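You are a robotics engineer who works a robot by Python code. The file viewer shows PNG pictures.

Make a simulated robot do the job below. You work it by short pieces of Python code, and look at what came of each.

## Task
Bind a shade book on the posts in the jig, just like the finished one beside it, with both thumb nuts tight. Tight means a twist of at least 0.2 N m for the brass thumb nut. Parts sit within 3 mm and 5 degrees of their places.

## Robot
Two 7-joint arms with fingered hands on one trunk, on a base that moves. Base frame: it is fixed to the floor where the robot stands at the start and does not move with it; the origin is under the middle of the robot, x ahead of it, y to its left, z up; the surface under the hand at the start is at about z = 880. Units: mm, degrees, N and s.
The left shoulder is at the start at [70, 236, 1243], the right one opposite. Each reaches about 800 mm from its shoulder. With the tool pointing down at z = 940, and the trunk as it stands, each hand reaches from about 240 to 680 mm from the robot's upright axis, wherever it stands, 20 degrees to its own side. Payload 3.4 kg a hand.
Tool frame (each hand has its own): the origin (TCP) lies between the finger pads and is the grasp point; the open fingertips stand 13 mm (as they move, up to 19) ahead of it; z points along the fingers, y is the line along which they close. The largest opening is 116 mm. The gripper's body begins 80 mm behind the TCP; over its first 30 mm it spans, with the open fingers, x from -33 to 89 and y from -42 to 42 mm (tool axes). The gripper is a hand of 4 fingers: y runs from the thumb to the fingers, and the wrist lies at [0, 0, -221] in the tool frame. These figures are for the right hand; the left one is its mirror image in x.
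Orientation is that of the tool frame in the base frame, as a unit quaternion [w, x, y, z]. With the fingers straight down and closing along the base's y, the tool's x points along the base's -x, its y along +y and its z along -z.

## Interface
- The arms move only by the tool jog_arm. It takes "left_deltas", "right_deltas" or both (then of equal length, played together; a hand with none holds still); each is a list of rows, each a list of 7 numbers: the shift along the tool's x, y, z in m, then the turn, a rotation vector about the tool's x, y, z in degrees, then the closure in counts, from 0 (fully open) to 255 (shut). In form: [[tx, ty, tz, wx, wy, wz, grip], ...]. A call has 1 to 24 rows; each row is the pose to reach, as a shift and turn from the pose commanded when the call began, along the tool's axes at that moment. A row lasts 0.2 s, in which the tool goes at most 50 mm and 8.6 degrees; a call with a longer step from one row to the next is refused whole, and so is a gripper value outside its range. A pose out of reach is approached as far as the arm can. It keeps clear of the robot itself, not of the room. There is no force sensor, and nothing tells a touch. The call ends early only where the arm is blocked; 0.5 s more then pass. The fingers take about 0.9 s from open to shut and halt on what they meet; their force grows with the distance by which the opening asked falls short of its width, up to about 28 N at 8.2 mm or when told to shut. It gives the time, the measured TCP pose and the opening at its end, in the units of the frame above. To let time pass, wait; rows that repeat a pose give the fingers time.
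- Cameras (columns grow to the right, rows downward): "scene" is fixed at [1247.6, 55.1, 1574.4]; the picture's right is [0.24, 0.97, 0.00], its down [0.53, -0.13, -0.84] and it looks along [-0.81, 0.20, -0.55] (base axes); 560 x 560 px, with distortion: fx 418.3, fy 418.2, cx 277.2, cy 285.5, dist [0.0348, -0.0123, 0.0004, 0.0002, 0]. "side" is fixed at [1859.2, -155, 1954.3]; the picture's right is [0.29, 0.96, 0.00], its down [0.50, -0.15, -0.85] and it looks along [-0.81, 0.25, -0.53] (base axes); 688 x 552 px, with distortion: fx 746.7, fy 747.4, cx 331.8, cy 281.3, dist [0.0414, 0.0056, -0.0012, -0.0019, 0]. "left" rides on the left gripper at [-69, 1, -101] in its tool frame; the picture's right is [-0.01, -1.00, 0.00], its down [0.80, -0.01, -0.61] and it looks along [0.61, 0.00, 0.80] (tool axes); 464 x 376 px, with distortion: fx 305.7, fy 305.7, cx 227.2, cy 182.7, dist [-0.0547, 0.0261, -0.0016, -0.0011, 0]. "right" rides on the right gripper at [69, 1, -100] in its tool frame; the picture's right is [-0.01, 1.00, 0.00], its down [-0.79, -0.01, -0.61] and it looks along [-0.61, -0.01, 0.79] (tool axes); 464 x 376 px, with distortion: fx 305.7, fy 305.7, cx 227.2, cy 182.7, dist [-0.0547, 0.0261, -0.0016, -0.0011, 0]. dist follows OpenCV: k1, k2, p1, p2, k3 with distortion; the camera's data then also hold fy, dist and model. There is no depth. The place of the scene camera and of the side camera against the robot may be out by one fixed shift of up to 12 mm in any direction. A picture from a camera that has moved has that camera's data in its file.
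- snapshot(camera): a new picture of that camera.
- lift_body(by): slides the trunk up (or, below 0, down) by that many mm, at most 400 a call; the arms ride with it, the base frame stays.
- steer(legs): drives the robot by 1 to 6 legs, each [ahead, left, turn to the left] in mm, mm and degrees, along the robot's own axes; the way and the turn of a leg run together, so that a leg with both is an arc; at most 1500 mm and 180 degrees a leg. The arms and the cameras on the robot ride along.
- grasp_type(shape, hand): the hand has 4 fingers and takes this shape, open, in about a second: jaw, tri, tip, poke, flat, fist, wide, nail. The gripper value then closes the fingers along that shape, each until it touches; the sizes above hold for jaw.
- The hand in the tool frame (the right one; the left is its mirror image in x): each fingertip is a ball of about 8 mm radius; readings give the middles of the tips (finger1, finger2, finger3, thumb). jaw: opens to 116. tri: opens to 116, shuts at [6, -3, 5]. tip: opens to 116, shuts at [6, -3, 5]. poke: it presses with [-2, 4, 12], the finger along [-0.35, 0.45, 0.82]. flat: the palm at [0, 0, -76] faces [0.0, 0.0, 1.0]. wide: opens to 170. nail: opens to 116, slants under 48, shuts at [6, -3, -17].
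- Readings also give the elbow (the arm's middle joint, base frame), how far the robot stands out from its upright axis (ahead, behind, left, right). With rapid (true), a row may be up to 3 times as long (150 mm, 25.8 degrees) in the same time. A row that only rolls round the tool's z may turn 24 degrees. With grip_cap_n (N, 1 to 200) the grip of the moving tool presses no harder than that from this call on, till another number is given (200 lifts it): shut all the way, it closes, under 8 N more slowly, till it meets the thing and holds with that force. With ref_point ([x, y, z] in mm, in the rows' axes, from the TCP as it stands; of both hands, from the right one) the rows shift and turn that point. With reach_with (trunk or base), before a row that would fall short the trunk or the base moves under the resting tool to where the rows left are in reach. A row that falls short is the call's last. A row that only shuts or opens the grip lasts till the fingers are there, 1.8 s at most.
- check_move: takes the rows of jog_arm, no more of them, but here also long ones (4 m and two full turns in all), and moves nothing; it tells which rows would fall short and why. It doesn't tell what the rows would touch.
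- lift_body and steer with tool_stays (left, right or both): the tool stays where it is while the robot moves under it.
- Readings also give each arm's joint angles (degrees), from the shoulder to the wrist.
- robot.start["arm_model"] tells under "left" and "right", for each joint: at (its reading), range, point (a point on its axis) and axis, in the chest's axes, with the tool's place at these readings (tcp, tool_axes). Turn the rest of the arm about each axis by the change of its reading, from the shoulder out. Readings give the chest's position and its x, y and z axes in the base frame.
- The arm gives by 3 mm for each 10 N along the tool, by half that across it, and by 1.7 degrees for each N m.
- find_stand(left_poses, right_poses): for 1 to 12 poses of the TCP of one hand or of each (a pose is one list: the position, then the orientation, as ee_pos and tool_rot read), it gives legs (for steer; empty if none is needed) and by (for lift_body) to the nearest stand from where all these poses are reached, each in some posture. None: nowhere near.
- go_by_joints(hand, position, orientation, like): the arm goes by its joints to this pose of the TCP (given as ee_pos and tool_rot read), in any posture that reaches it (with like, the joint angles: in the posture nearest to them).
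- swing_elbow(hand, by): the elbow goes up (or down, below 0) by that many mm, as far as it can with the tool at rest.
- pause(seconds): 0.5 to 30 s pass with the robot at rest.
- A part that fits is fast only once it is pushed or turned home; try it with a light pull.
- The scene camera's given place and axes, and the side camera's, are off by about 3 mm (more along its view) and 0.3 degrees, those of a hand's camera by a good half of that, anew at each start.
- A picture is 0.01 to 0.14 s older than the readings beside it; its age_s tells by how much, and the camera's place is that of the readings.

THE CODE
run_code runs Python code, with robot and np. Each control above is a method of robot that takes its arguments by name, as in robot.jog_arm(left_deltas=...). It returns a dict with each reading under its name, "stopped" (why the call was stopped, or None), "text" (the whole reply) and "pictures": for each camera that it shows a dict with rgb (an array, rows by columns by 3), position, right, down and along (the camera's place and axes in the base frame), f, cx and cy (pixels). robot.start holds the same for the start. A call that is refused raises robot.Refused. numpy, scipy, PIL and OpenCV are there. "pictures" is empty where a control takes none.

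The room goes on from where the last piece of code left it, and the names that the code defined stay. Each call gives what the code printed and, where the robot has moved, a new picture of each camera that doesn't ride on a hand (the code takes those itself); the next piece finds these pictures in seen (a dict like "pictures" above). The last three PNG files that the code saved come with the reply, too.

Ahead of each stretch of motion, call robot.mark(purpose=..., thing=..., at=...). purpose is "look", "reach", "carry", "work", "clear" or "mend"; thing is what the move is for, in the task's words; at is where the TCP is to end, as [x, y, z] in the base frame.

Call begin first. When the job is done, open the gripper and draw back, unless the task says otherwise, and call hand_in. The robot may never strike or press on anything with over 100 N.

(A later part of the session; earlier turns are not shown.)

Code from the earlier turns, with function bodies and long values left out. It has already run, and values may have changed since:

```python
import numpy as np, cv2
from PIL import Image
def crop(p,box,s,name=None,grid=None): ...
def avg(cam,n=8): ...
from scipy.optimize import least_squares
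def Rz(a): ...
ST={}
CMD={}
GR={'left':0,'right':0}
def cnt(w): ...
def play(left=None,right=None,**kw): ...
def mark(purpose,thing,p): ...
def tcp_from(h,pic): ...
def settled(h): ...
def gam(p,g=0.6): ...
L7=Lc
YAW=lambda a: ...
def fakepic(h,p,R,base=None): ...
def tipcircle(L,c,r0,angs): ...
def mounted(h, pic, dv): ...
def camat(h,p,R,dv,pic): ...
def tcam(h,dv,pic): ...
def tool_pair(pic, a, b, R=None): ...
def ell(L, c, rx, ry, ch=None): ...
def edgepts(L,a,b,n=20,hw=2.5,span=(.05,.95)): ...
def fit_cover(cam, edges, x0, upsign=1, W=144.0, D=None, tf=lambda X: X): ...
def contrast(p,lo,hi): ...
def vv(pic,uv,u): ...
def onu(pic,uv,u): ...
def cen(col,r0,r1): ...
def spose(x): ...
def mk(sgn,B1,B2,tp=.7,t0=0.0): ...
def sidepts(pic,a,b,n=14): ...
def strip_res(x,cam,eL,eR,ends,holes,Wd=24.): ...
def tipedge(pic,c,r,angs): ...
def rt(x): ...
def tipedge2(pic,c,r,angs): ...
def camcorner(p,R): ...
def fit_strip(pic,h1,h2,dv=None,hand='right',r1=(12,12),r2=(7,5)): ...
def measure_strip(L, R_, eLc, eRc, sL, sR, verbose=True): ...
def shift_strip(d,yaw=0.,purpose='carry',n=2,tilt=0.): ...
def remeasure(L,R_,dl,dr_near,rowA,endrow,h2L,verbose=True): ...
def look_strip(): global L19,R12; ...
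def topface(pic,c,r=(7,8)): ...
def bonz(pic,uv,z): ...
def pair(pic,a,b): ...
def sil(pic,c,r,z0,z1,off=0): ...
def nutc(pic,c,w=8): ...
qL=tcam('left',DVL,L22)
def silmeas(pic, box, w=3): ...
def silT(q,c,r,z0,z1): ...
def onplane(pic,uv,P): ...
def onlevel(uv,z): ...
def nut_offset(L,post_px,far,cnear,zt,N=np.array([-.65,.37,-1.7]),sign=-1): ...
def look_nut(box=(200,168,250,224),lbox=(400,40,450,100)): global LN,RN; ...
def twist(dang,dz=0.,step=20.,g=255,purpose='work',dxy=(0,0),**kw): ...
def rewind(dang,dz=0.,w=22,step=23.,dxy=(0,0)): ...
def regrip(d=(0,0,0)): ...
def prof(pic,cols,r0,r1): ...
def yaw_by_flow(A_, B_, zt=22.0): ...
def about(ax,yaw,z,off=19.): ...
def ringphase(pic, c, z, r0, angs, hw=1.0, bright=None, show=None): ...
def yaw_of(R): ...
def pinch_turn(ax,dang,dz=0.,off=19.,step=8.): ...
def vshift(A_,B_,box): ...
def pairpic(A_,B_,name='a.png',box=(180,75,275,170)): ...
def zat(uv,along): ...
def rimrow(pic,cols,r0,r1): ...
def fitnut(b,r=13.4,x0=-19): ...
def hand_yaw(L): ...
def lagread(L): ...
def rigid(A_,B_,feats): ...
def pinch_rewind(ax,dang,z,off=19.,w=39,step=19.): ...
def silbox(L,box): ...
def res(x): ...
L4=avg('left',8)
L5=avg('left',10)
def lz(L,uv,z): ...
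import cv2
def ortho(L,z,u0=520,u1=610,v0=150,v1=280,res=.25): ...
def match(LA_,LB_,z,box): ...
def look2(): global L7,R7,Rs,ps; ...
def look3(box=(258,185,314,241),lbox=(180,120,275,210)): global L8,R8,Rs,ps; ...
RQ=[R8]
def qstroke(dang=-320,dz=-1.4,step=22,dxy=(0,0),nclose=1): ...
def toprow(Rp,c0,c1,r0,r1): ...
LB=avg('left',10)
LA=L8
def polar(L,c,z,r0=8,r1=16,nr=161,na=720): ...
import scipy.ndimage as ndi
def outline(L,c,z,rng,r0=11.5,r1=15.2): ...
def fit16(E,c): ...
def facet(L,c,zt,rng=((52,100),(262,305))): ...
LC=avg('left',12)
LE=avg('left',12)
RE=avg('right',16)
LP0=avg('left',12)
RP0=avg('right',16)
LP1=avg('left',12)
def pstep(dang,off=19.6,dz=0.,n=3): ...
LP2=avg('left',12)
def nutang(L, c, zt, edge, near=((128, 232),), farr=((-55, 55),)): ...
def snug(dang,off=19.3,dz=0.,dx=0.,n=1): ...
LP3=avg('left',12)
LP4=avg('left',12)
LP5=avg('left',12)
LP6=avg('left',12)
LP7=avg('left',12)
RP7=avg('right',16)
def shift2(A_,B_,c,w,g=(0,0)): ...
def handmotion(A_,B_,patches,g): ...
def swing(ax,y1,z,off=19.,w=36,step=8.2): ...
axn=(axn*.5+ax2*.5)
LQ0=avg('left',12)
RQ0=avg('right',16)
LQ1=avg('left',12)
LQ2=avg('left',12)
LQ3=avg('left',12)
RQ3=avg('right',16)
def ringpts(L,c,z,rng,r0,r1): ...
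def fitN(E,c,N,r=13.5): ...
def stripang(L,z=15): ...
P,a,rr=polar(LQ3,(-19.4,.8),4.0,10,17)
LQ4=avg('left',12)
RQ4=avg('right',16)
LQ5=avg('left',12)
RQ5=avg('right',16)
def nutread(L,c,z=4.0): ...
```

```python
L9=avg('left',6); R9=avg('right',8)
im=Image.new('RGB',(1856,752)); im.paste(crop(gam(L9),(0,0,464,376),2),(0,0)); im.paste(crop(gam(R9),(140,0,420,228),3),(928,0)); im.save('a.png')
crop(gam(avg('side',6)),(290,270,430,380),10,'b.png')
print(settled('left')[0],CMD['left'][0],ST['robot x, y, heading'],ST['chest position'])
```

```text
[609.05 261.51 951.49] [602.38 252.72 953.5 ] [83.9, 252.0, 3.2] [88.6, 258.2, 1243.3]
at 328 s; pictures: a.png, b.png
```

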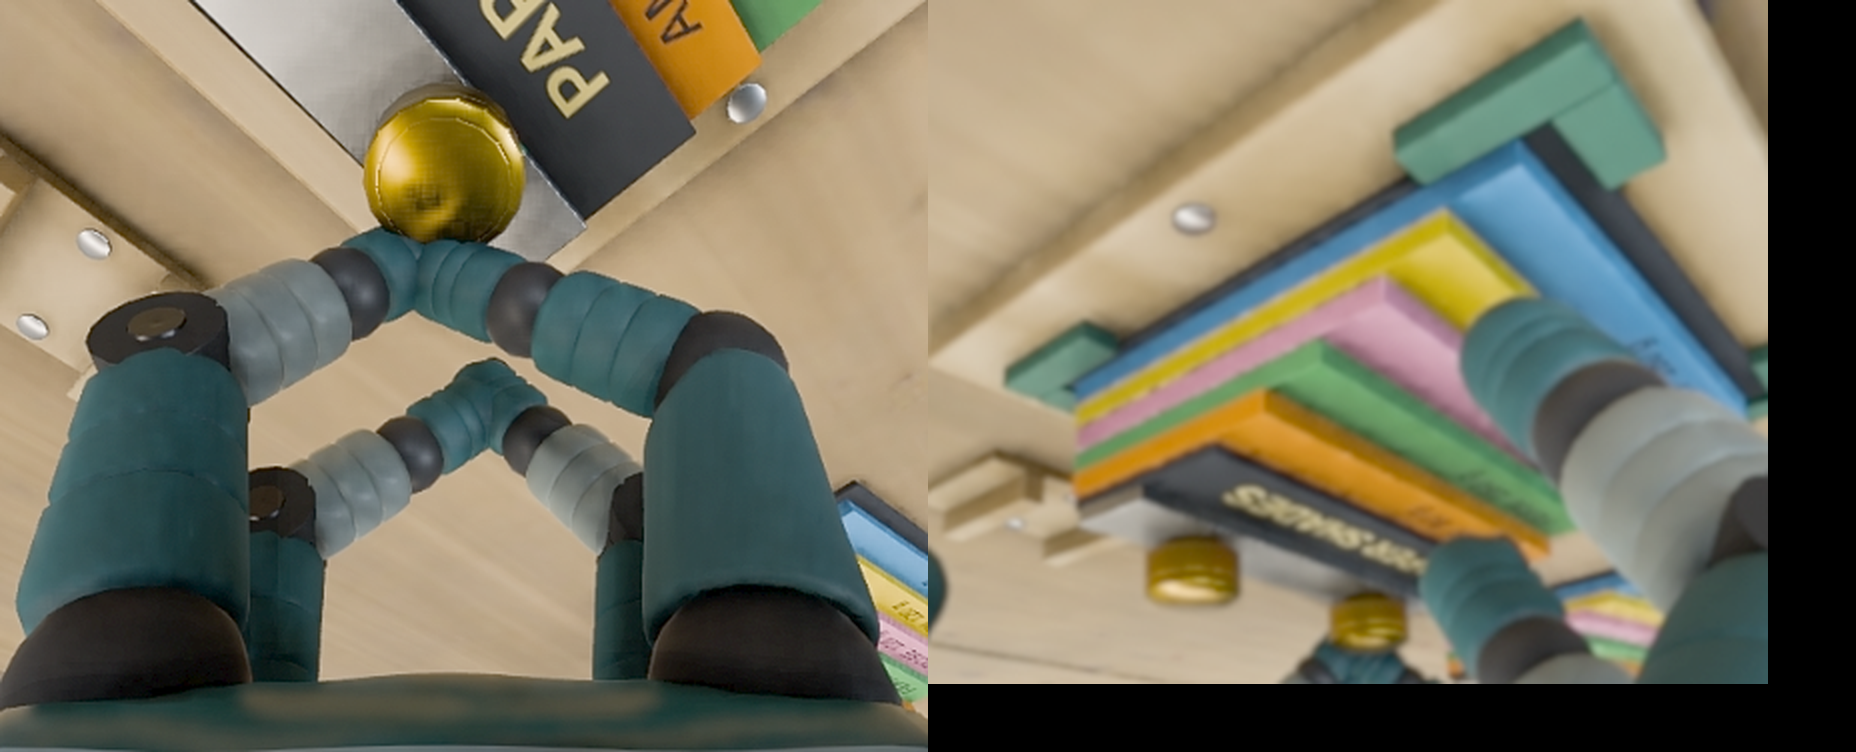

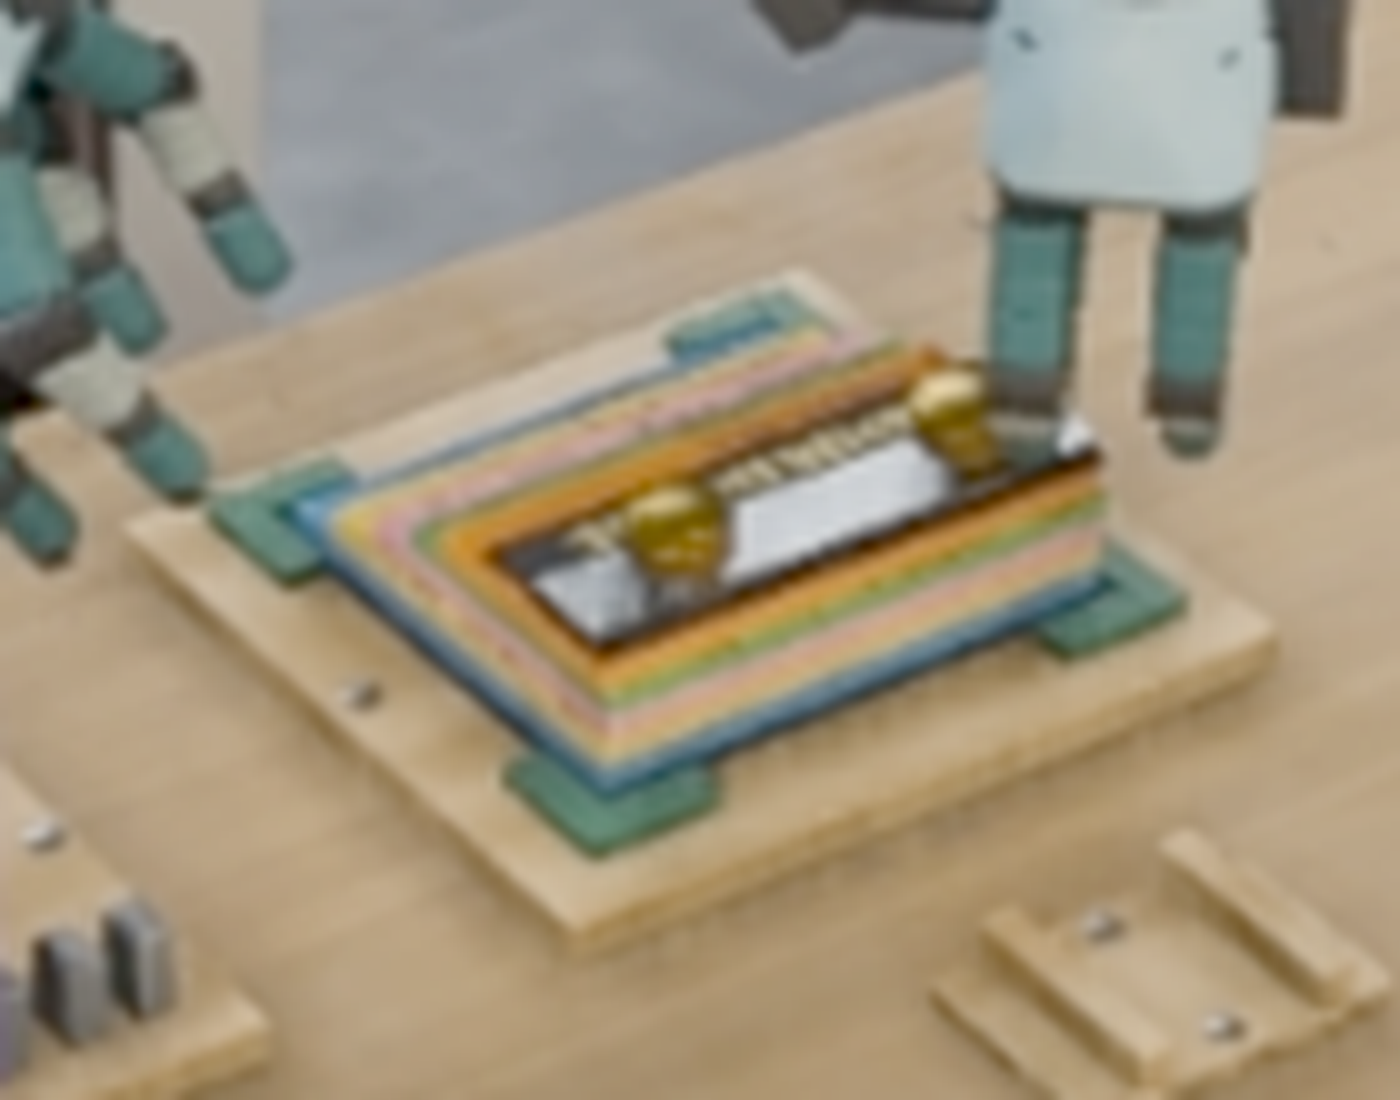

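```python
pl,Rl=CMD['left']; ex=Rl[:,0]
pr=[(pl+ex*8,Rl,255),(pl+ex*15+[0,0,1],Rl,255),(pl+ex*17+[0,0,6],Rl,cnt(20)),(pl+ex*17+[0,0,12],Rl,cnt(36))]
mark('mend','brass thumb nut',pr[-1][0]); play(left=pr)
LQ6=avg('left',12); RQ6=avg('right',16); print(ST['left_fingertips'],ST['chest position'])
pairpic(L9,LQ6,box=(175,20,275,130))
im=Image.new('RGB',(1856,752)); im.paste(crop(gam(LQ6),(0,0,464,376),2),(0,0)); im.paste(crop(gam(RQ6),(140,0,420,228),3),(928,0)); im.save('b.png')
```

```text
left at [611.57 264.75 965.9 ] err [-2.61 -0.2   0.4 ] roterr [ 0.22  0.06 -0.23] open 35.5 q [98.0, 44.6, -108.9, 110.5, -89.3, 75.8, -145.5] t 329.1
[[-18.6, 25.8, 5.0], [18.5, 25.9, 5.4], [18.7, -26.5, 5.4], [-18.9, -25.7, 5.2]] [84.0, 251.7, 1243.3]
at 329 s; pictures: scene, side, a.png, b.png
```

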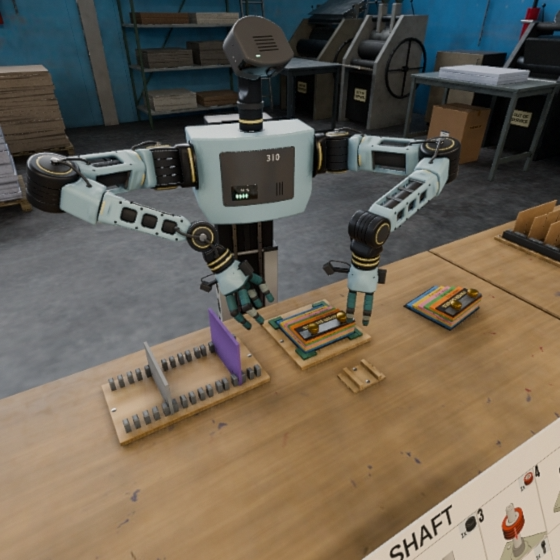

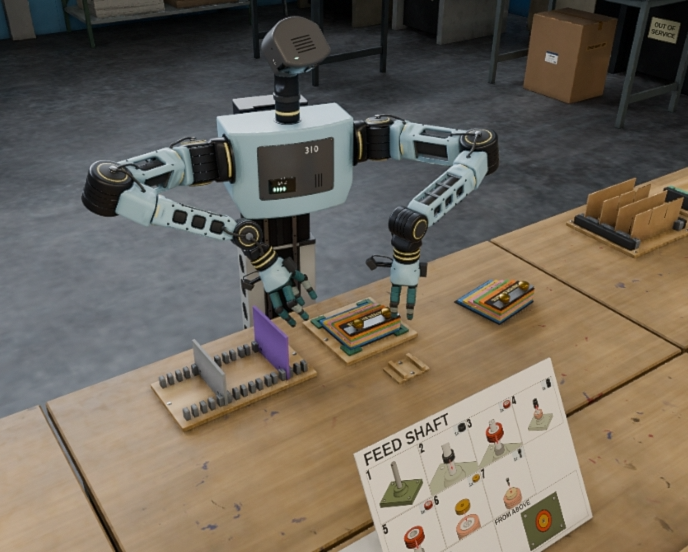

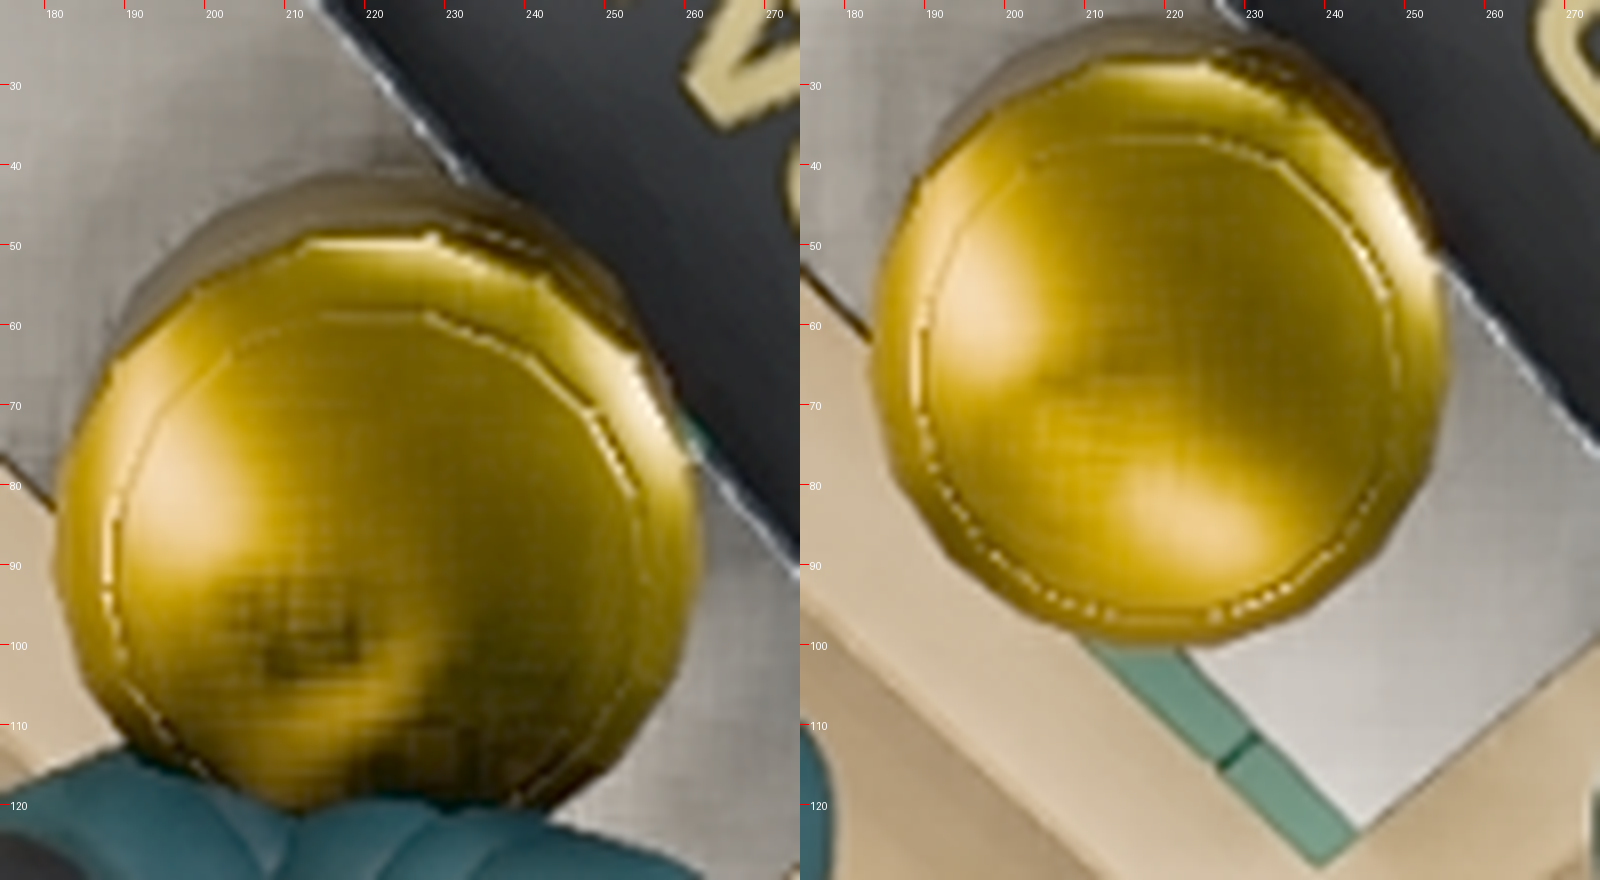

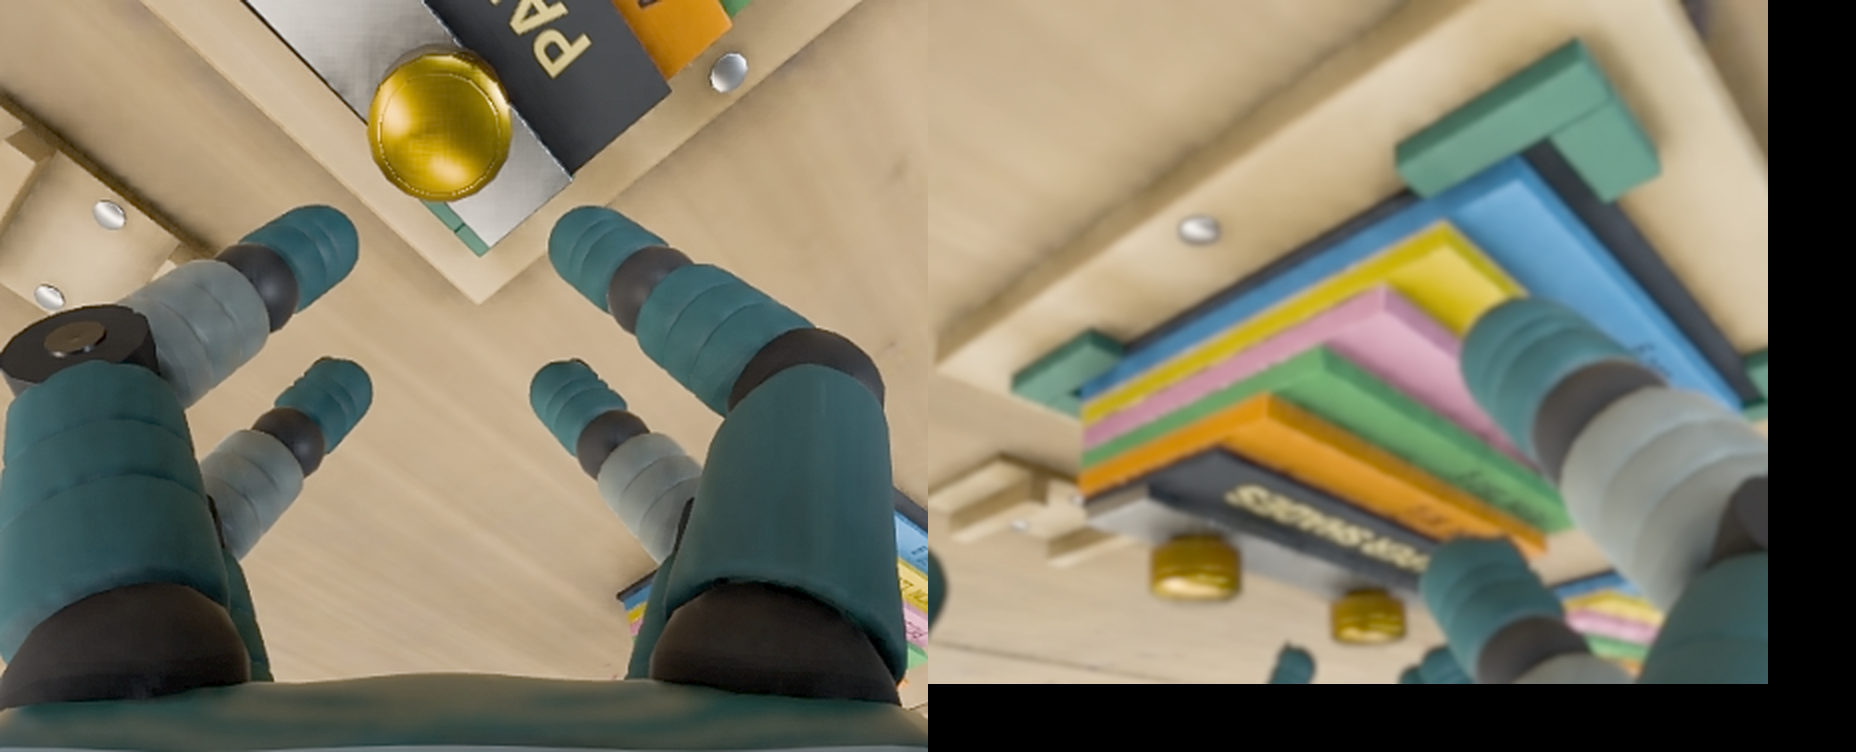

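```python
RH=avg('right',40)
for nm,Rp in (('after1',RQ[0]),('after2',RQ[1]),('after3',RQ[2]),('after4',RQ[3]),('after5',RQ[4]),('E',RE),('P0',RP0),('P7',RP7),('Q0',RQ0),('now',RH)):
    a=shift2(RQ[4],Rp,(283,212),4,(0,0)); b=shift2(RQ[4],Rp,(229,194),9,(0,0)); c=shift2(RQ[4],Rp,(262,172),9,(0,0))
    print(nm,'nut2',a,'nut1',b,'text',c,'nut2-text',round(a[1]-c[1],2),'nut1-text',round(b[1]-c[1],2))
crop(gam(RH),(195,160,320,235),12,'a.png',grid=5)
print(toprow(RH,283,289,190,219)); print(toprow(RH,225,233,172,205))
```

```text
after1 nut2 [0.47 3.08] nut1 [-0.05  0.11] text [-0.11  0.07] nut2-text 3.01 nut1-text 0.05
after2 nut2 [0.41 2.3 ] nut1 [-0.11  0.19] text [-0.17  0.19] nut2-text 2.11 nut1-text 0.0
after3 nut2 [0.42 1.35] nut1 [ 0.25 -0.06] text [-0.16 -0.09] nut2-text 1.44 nut1-text 0.03
after4 nut2 [0.1  0.68] nut1 [-0.09  0.14] text [-0.31  0.09] nut2-text 0.59 nut1-text 0.06
after5 nut2 [0. 0.] nut1 [0. 0.] text [0. 0.] nut2-text -0.0 nut1-text -0.0
E nut2 [4.59 0.65] nut1 [-0.23  0.17] text [-0.06  0.3 ] nut2-text 0.35 nut1-text -0.13
P0 nut2 [ 0.37 -0.13] nut1 [0.43 0.19] text [0.02 0.22] nut2-text -0.35 nut1-text -0.03
P7 nut2 [ 0.55 -0.13] nut1 [0.37 0.09] text [ 1.15 -0.06] nut2-text -0.07 nut1-text 0.14
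Q0 nut2 [ 0.58 -0.35] nut1 [ 1.72 -0.19] text [ 1.13 -0.36] nut2-text 0.01 nut1-text 0.17
now nut2 [-0.45 -0.3 ] nut1 [-0.43 -0.23] text [ 0.46 -0.39] nut2-text 0.09 nut1-text 0.16
[[190.    77.17  80.83  83.     1.06]
 [191.    84.83  87.33  87.83   1.02]
 [192.    91.67  92.17  89.67   0.97]
 [193.    92.    90.    84.33   0.91]
 [194.    85.67  81.5   72.17   0.83]
 [195.    77.5   69.67  54.5    0.69]
 [196.    69.17  56.67  29.83   0.43]
 [197.    72.33  54.     1.5    0.02]
 [198.    87.67  67.     9.     0.1 ]
 [199.   102.5   79.67  15.     0.14]
 [200.   109.83  85.67  13.     0.12]
 [201.   112.67  87.33   7.5    0.07]
 [202.   113.33  87.83   0.     0.  ]
 [203.   114.33  88.     0.     0.  ]
 [204.   118.83  92.5    1.5    0.01]
 [205.   125.67  99.17   8.33   0.07]
 [206.   127.5  100.33   4.33   0.03]
 [207.   129.33 102.     0.     0.  ]
 [208.   135.5  107.83  10.     0.07]
 [209.   146.   117.17  13.5    0.09]
 [210.   171.   142.    58.83   0.34]
 [211.   195.33 166.67  95.67   0.49]
 [212.   197.   169.17 105.5    0.53]
 [213.   177.5  151.17  95.67   0.54]
 [214.   163.33 141.    98.5    0.6 ]
 [215.   173.83 155.5  124.33   0.71]
 [216.   190.67 173.83 147.17   0.77]
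 [217.   198.5  181.5  155.83   0.78]
 [218.   200.67 183.5  158.     0.78]]
[[172.    99.5   98.25  93.12   0.93]
 [173.   107.5  105.    97.12   0.9 ]
 [174.   106.   101.88  92.5    0.86]
 [175.    98.5   92.62  81.25   0.82]
 [176.    91.12  83.62  69.88   0.76]
 [177.    83.25  73.    53.38   0.63]
 [178.    76.38  62.    27.75   0.36]
 [179.    82.12  63.25  10.5    0.13]
 [180.    94.    72.38  12.     0.13]
 [181.   102.    79.12  12.     0.12]
 [182.   105.88  80.88   9.     0.08]
 [183.   107.75  81.88   3.38   0.03]
 [184.   109.75  83.38   0.     0.  ]
 [185.   111.88  84.88   0.     0.  ]
 [186.   114.25  86.62   0.     0.  ]
 [187.   118.75  90.62   0.     0.  ]
 [188.   126.    98.12  11.     0.09]
 [189.   129.5  101.25   6.5    0.05]
 [190.   129.    99.38   0.     0.  ]
 [191.   144.88 115.62  11.88   0.08]
 [192.   170.   141.    49.5    0.29]
 [193.   186.25 156.62  69.25   0.37]
 [194.   202.75 172.62  96.62   0.47]
 [195.   220.75 191.62 128.38   0.58]
 [196.   228.25 200.62 143.12   0.62]
 [197.   218.5  191.   134.     0.61]
 [198.   194.38 167.25 110.5    0.57]
 [199.   172.62 148.    98.12   0.57]
 [200.   167.   147.25 111.     0.66]
 [201.   172.62 156.38 129.25   0.74]
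 [202.   181.25 166.12 141.12   0.77]
 [203.   189.38 173.38 148.25   0.78]
 [204.   194.75 178.   152.38   0.78]]
at 329 s; pictures: a.png
```

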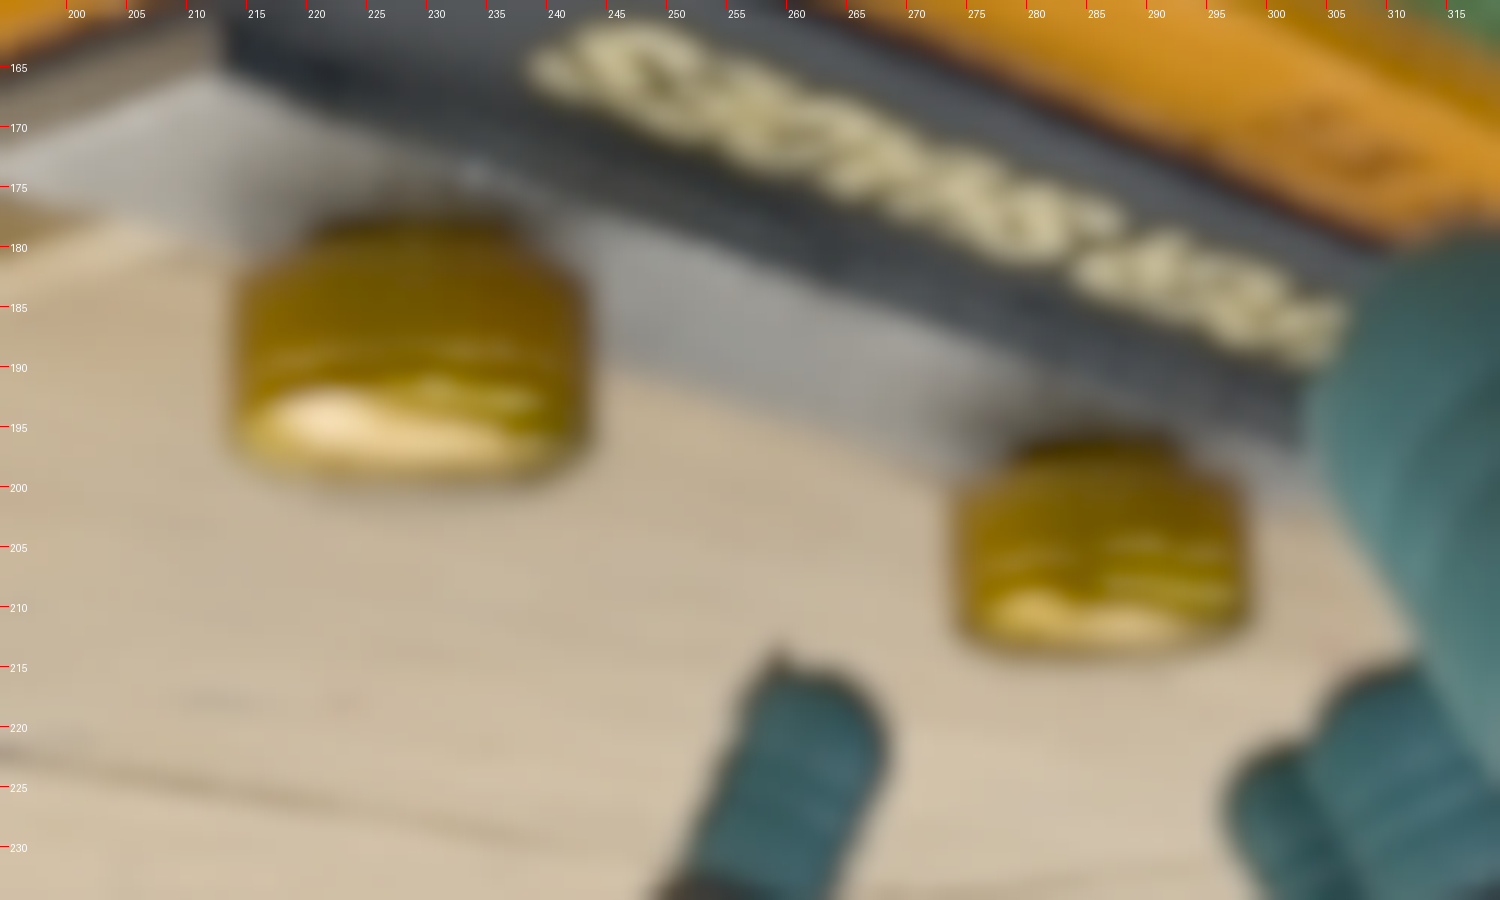

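```python
def nutread(L,c,z=4.0,rng=(135,225),w=.8):
    y=stripang(L); E=ringpts(L,c,z,rng,13.4-w,13.4+w); o=fitN(E,c,18)
    print('yaw',round(y,1),'centre',o[0],'phase',round(o[1],1),'world',round((o[1]-y)%20,1),'cost',round(o[2],2)); return o[0]
nutread(LA,(.7,.24),z=5.3); nutread(LE,(-.9,-.7),z=4.8); nutread(LP0,(-18,-.8))
for nm,L,c,zt in (('LA',LA,(.7,.24),.4),('LB',LB,(0,-.5),-.5),('LC',LC,(-.7,.1),-1),('LE',LE,(-.9,-.7),-.1),('L7',L7,(0.2,-.9),-3.3),('L5',L5,(0.3,-.9),-3.3),('L4',L4,(0,-.5),-3.3)):
    E=outline(L,c,zt+2,((52,100),(262,305))); o=fitN(E,c,18); y=stripang(L); print(nm,'yaw',round(y,1),o[0],'phase',round(o[1],1),'world',round((o[1]-y)%20,1),round(o[2],2))
im=Image.new('RGB',(1900,760))
for i,L in enumerate((LA,LE)): im.paste(crop(gam(L),(180,120,275,196),10,None,grid=5),(950*i,0))
im.save('a.png')
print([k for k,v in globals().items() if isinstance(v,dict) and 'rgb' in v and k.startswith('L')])
```

```text
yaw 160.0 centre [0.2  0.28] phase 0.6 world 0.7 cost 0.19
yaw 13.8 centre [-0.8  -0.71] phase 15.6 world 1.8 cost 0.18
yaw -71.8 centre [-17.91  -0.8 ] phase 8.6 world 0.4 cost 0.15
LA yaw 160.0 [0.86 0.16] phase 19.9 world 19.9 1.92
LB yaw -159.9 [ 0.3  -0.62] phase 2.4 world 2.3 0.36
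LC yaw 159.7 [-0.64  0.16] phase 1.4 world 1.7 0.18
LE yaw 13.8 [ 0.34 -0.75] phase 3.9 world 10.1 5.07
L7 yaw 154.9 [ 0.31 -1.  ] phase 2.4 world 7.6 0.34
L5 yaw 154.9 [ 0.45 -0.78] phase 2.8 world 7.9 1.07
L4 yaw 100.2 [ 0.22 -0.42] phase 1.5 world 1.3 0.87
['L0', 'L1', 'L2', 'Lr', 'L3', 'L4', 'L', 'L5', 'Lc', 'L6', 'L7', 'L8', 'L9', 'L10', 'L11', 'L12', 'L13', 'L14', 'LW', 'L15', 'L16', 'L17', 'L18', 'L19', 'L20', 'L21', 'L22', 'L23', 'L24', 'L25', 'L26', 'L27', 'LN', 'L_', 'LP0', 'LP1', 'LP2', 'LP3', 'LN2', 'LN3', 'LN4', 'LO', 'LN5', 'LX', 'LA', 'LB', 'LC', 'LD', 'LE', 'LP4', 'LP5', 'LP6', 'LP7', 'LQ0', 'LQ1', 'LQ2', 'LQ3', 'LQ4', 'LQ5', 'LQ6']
at 329 s; pictures: a.png
```

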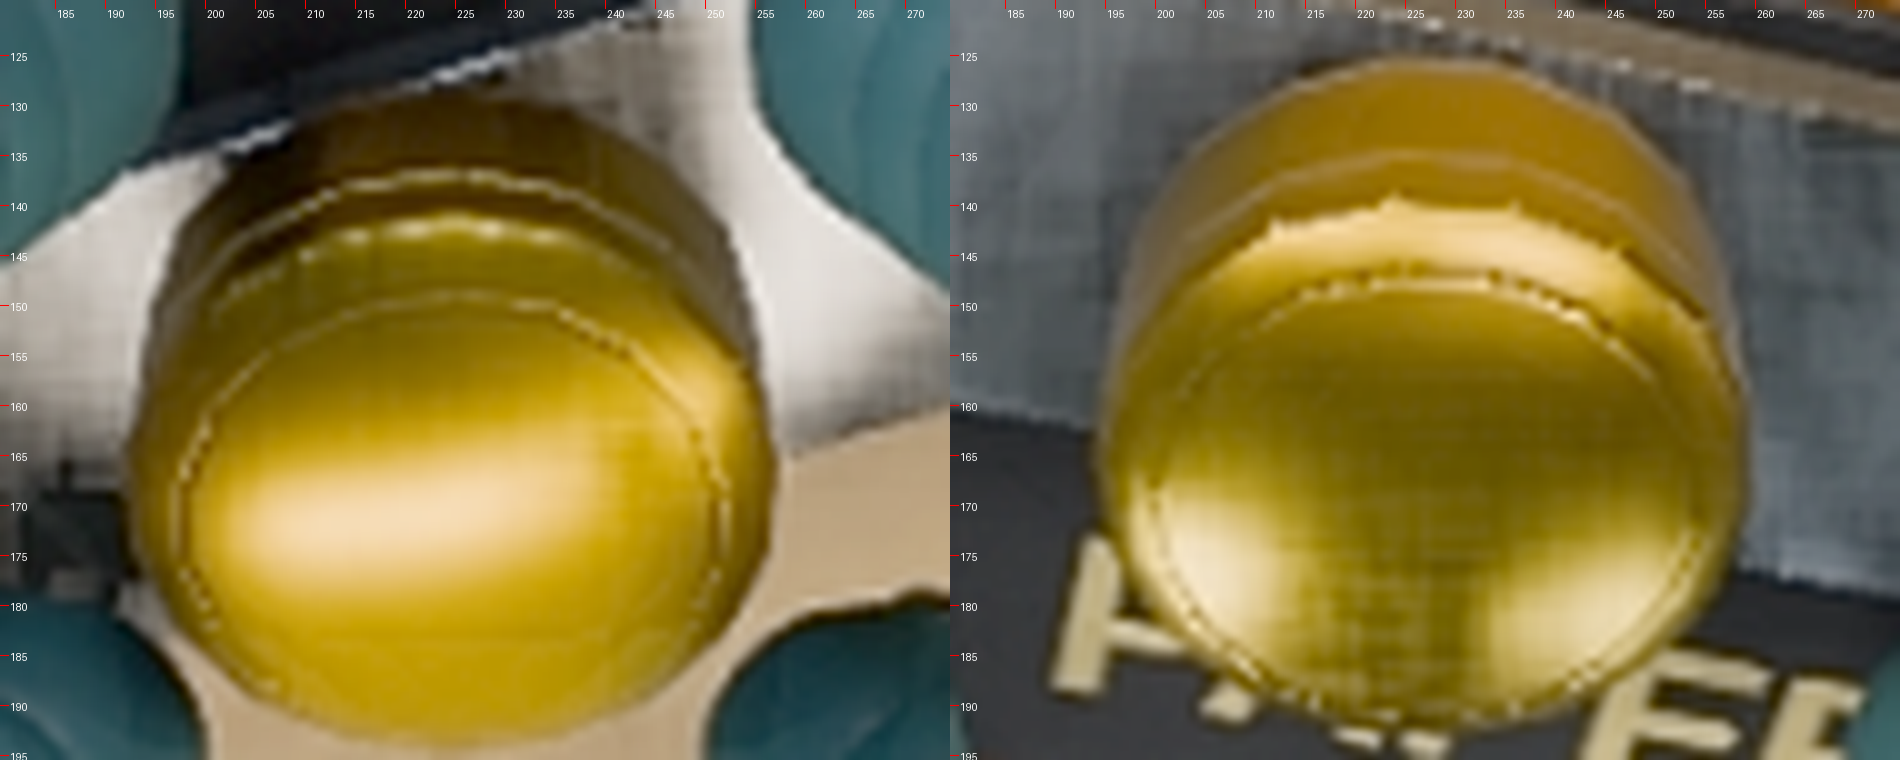

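```python
s=least_squares(lambda x:silT(qL,x[:2],13.4,x[2]+12.8,x[2])-np.array([183.3,255.8,21.3,100.6]),[-36,2,11],diff_step=1e-4); print(s.x,s.fun)
pl,Rl=CMD['left']; a_=pl+Rl@np.array([s.x[0],s.x[1],0]); print(a_,axn)
axn=np.array([589.0,236.6,0])+.5*(np.r_[a_[:2],0]-np.array([589.2,236.1,0])); print(axn)
swing(axn,-66,953.5,off=19.)
LS0=avg('left',12); RS0=avg('right',16); print(ST['left_fingertips'])
pairpic(LQ0,LS0,box=(180,75,275,170))
```

```text
[-37.95   2.35  11.99] [-0.  0.  0. -0.]
[589.51 236.02 965.5 ] [589.17 236.07 476.65]
[589.16 236.56   0.  ]
left at [579.12 253.91 953.8 ] err [-2.31 -0.    0.3 ] roterr [ 0.23  0.26 -0.08] open 35.7 q [98.4, 43.6, -110.7, 116.3, -91.0, 74.2, -70.6] t 331.4
[[-18.6, 25.8, 5.0], [18.5, 25.9, 5.4], [18.7, -26.5, 5.4], [-18.9, -25.7, 5.2]]
at 331 s; pictures: scene, side, a.png
```

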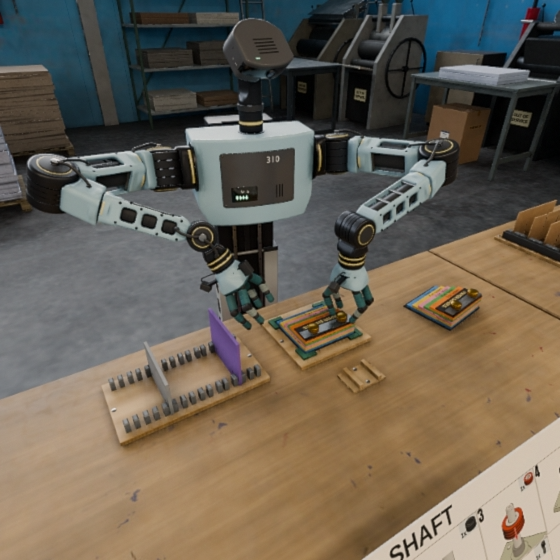

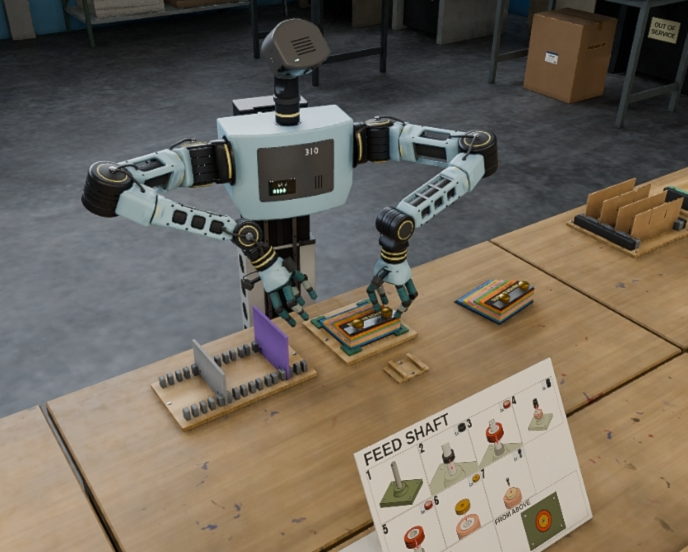

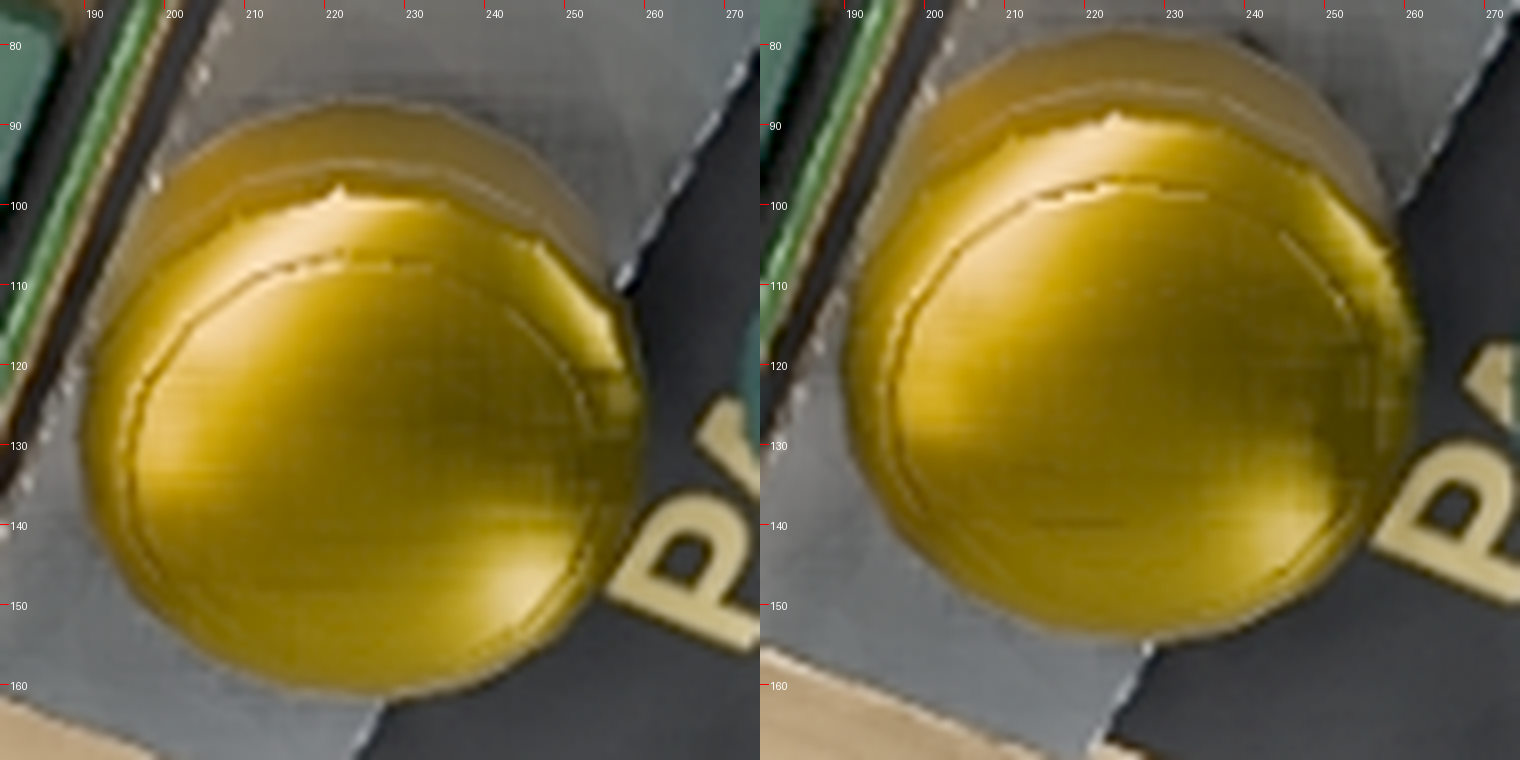

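```python
nutread(LS0,(-21.1,-.2))
pl,Rl=CMD['left']; p1=pl+Rl@np.array([-2.2,-.1,0]); g4=int(round(cnt(4)))
mark('work','brass thumb nut',p1); play(left=[(p1,Rl,cnt(33)),(p1,Rl,g4)]); print(ST['left_fingertips'])
LS1=avg('left',12); RS1=avg('right',16)
pairpic(LS0,LS1,box=(180,70,275,165)); print(vshift(RS0,RS1,(212,176,246,203)))
crop(gam(LS1),(100,60,350,240),5,'b.png',grid=10)
```

```text
yaw -66.0 centre [-21.15  -0.18] phase 16.1 world 2.1 cost 0.2
left at [580.34 251.04 952.6 ] err [-1.89 -0.83 -0.9 ] roterr [ 0.48  0.19 -0.19] open 21.6 q [98.3, 43.0, -110.6, 115.8, -91.0, 74.4, -70.5] t 333.5
[[-19.1, 17.3, 3.7], [18.0, 4.5, 0.1], [19.4, -5.3, -0.2], [-18.7, -18.2, 3.1]]
[-0.29  0.35]
at 333 s; pictures: scene, side, a.png, b.png
```

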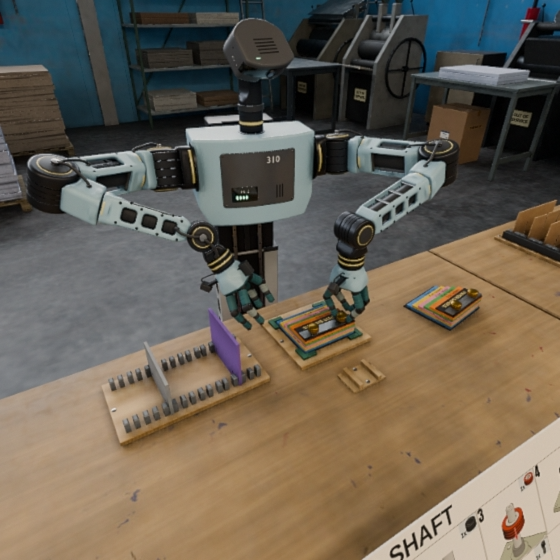

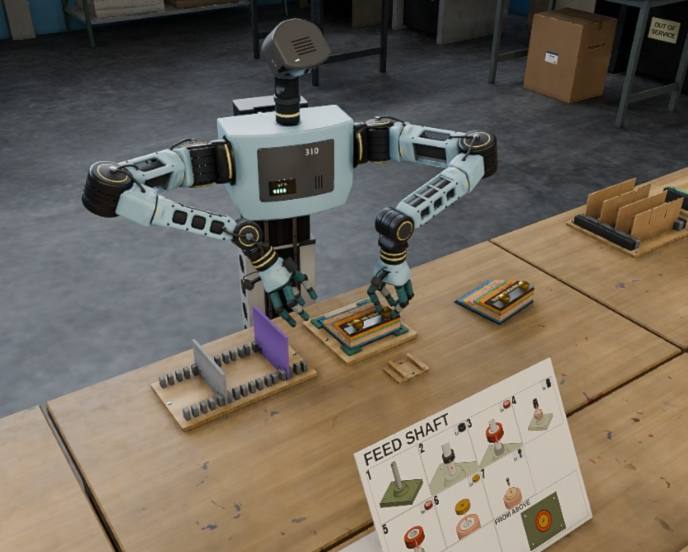

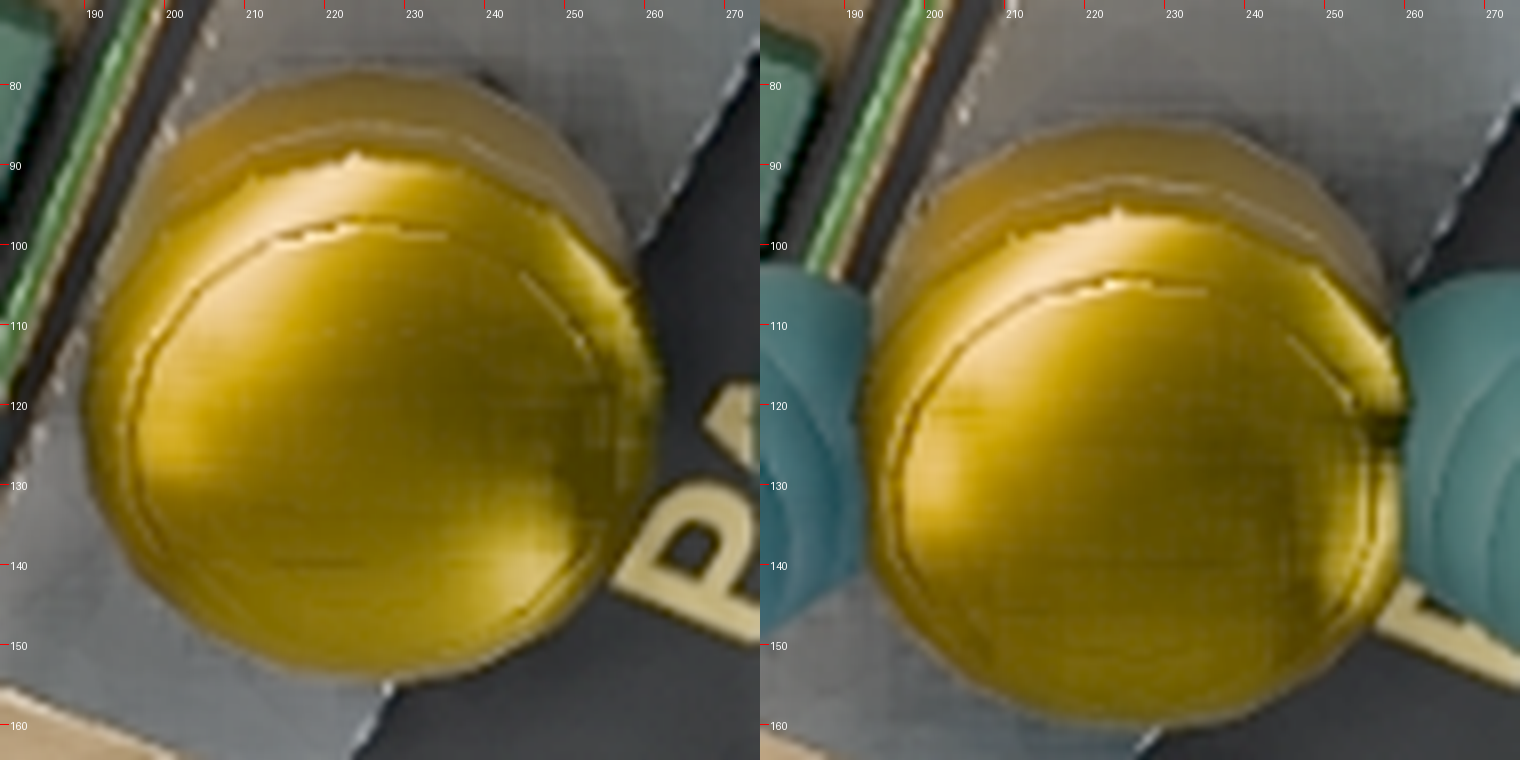

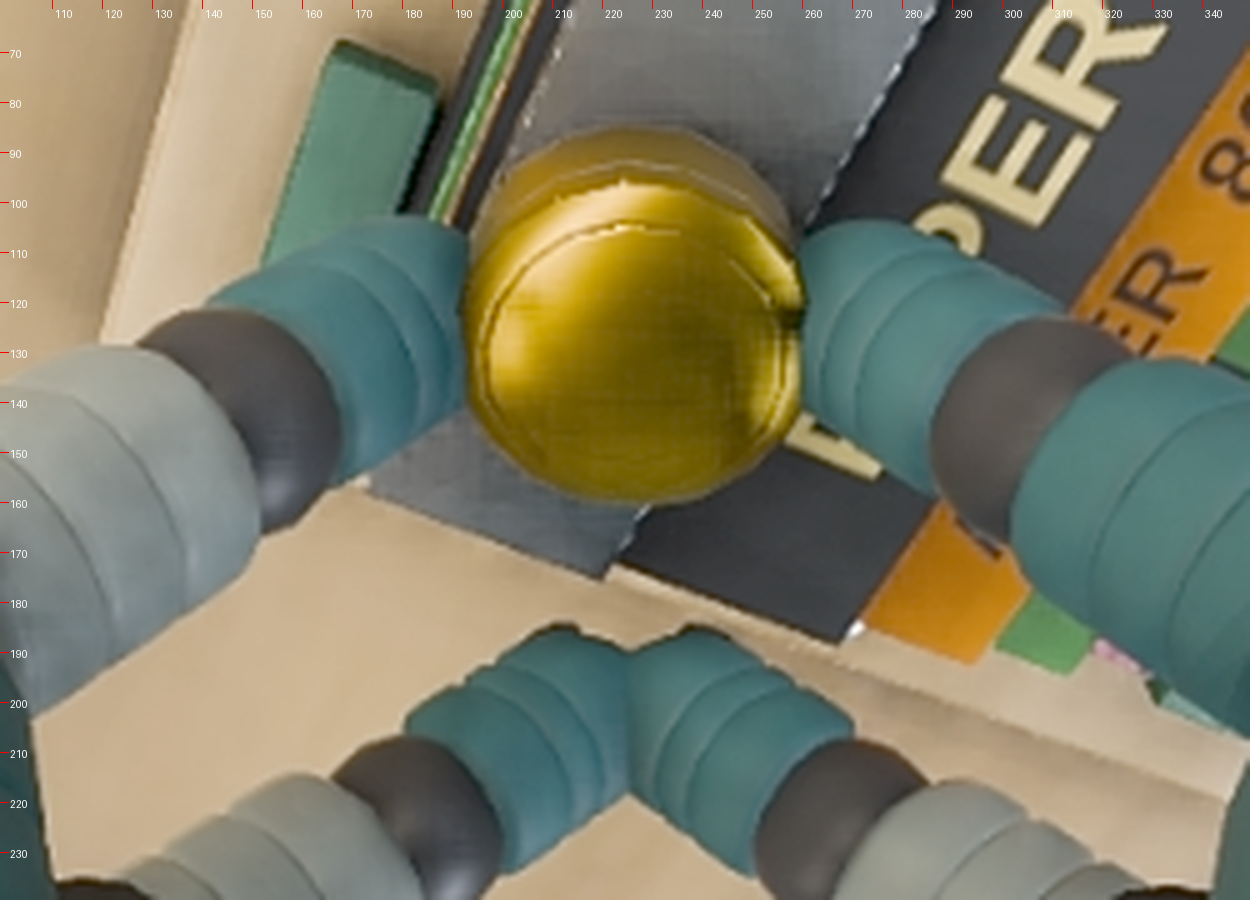

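```python
def snug(dang,off=19.,dz=0.,dx=0.,n=1,g=None):
    g=GR['left'] if g is None else g
    pl,Rl=CMD['left']; c=pl+Rl@np.array([-off,0,0]); pr=[]
    for s in list(np.arange(1,n+1)/n)+[1.]:
        R=Rz(dang*s)@Rl; pr.append((c+R@np.array([off+dx*s,0,0])+[0,0,dz*s],R,g))
    mark('work','brass thumb nut',pr[-1][0]); return play(left=pr,rapid=True)
def nutfind(L,x0=-19,y0=0,z=4.):
    best=None
    for dx in np.arange(-3,3.1,.5):
        E=ringpts(L,(x0+dx,y0),z,(135,225),12.7,14.1)
        P,a,rr=polar(L,(x0+dx,y0),z,12.7,14.1,36); I=-ndi.gaussian_filter(P[...,:2].mean(2),(4,2),order=(2,0),mode='nearest')
        if len(E)>150:
            o=fitN(E,(x0+dx,y0),18)
            if best is None or o[2]/len(E)<best[0]: best=(o[2]/len(E),o)
    o=best[1]; y=stripang(L); print('yaw',round(y,1),'centre',o[0],'phase',round(o[1],1),'world',round((o[1]-y)%20,1),'cost',round(o[2],2)); return o[0]
nutread(LS1,(-18.4,-.5))
snug(-10,off=18.6,dx=.3)
LS2=avg('left',12); RS2=avg('right',16); print(ST['left_fingertips'])
pairpic(LS1,LS2,box=(180,70,275,165)); print(vshift(RS1,RS2,(212,176,246,203)),vshift(RS1,RS2,(320,45,350,75))); lagread(LS2); nutread(LS2,(-18.5,-.3))
```

```text
yaw -66.2 centre [-18.43  -0.37] phase 15.0 world 1.3 cost 0.16
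left at [582.34 251.79 953.6 ] err [-2.88 -1.43  0.1 ] roterr [ 0.32 -0.01  0.69] open 21.1 q [98.1, 43.3, -110.4, 115.6, -91.2, 74.4, -80.2] t 334.1
[[-18.3, 17.9, 4.2], [18.0, 4.5, 0.1], [19.4, -5.3, -0.2], [-20.3, -17.6, 2.9]]
[-0.28  0.06] [ 0.01 -0.21]
lag 0.55 0.69 err in tool [-0.11 -2.8   0.56]
yaw -75.5 centre [-19.    -0.25] phase 8.3 world 3.8 cost 0.35
at 334 s; pictures: scene, side, a.png
```

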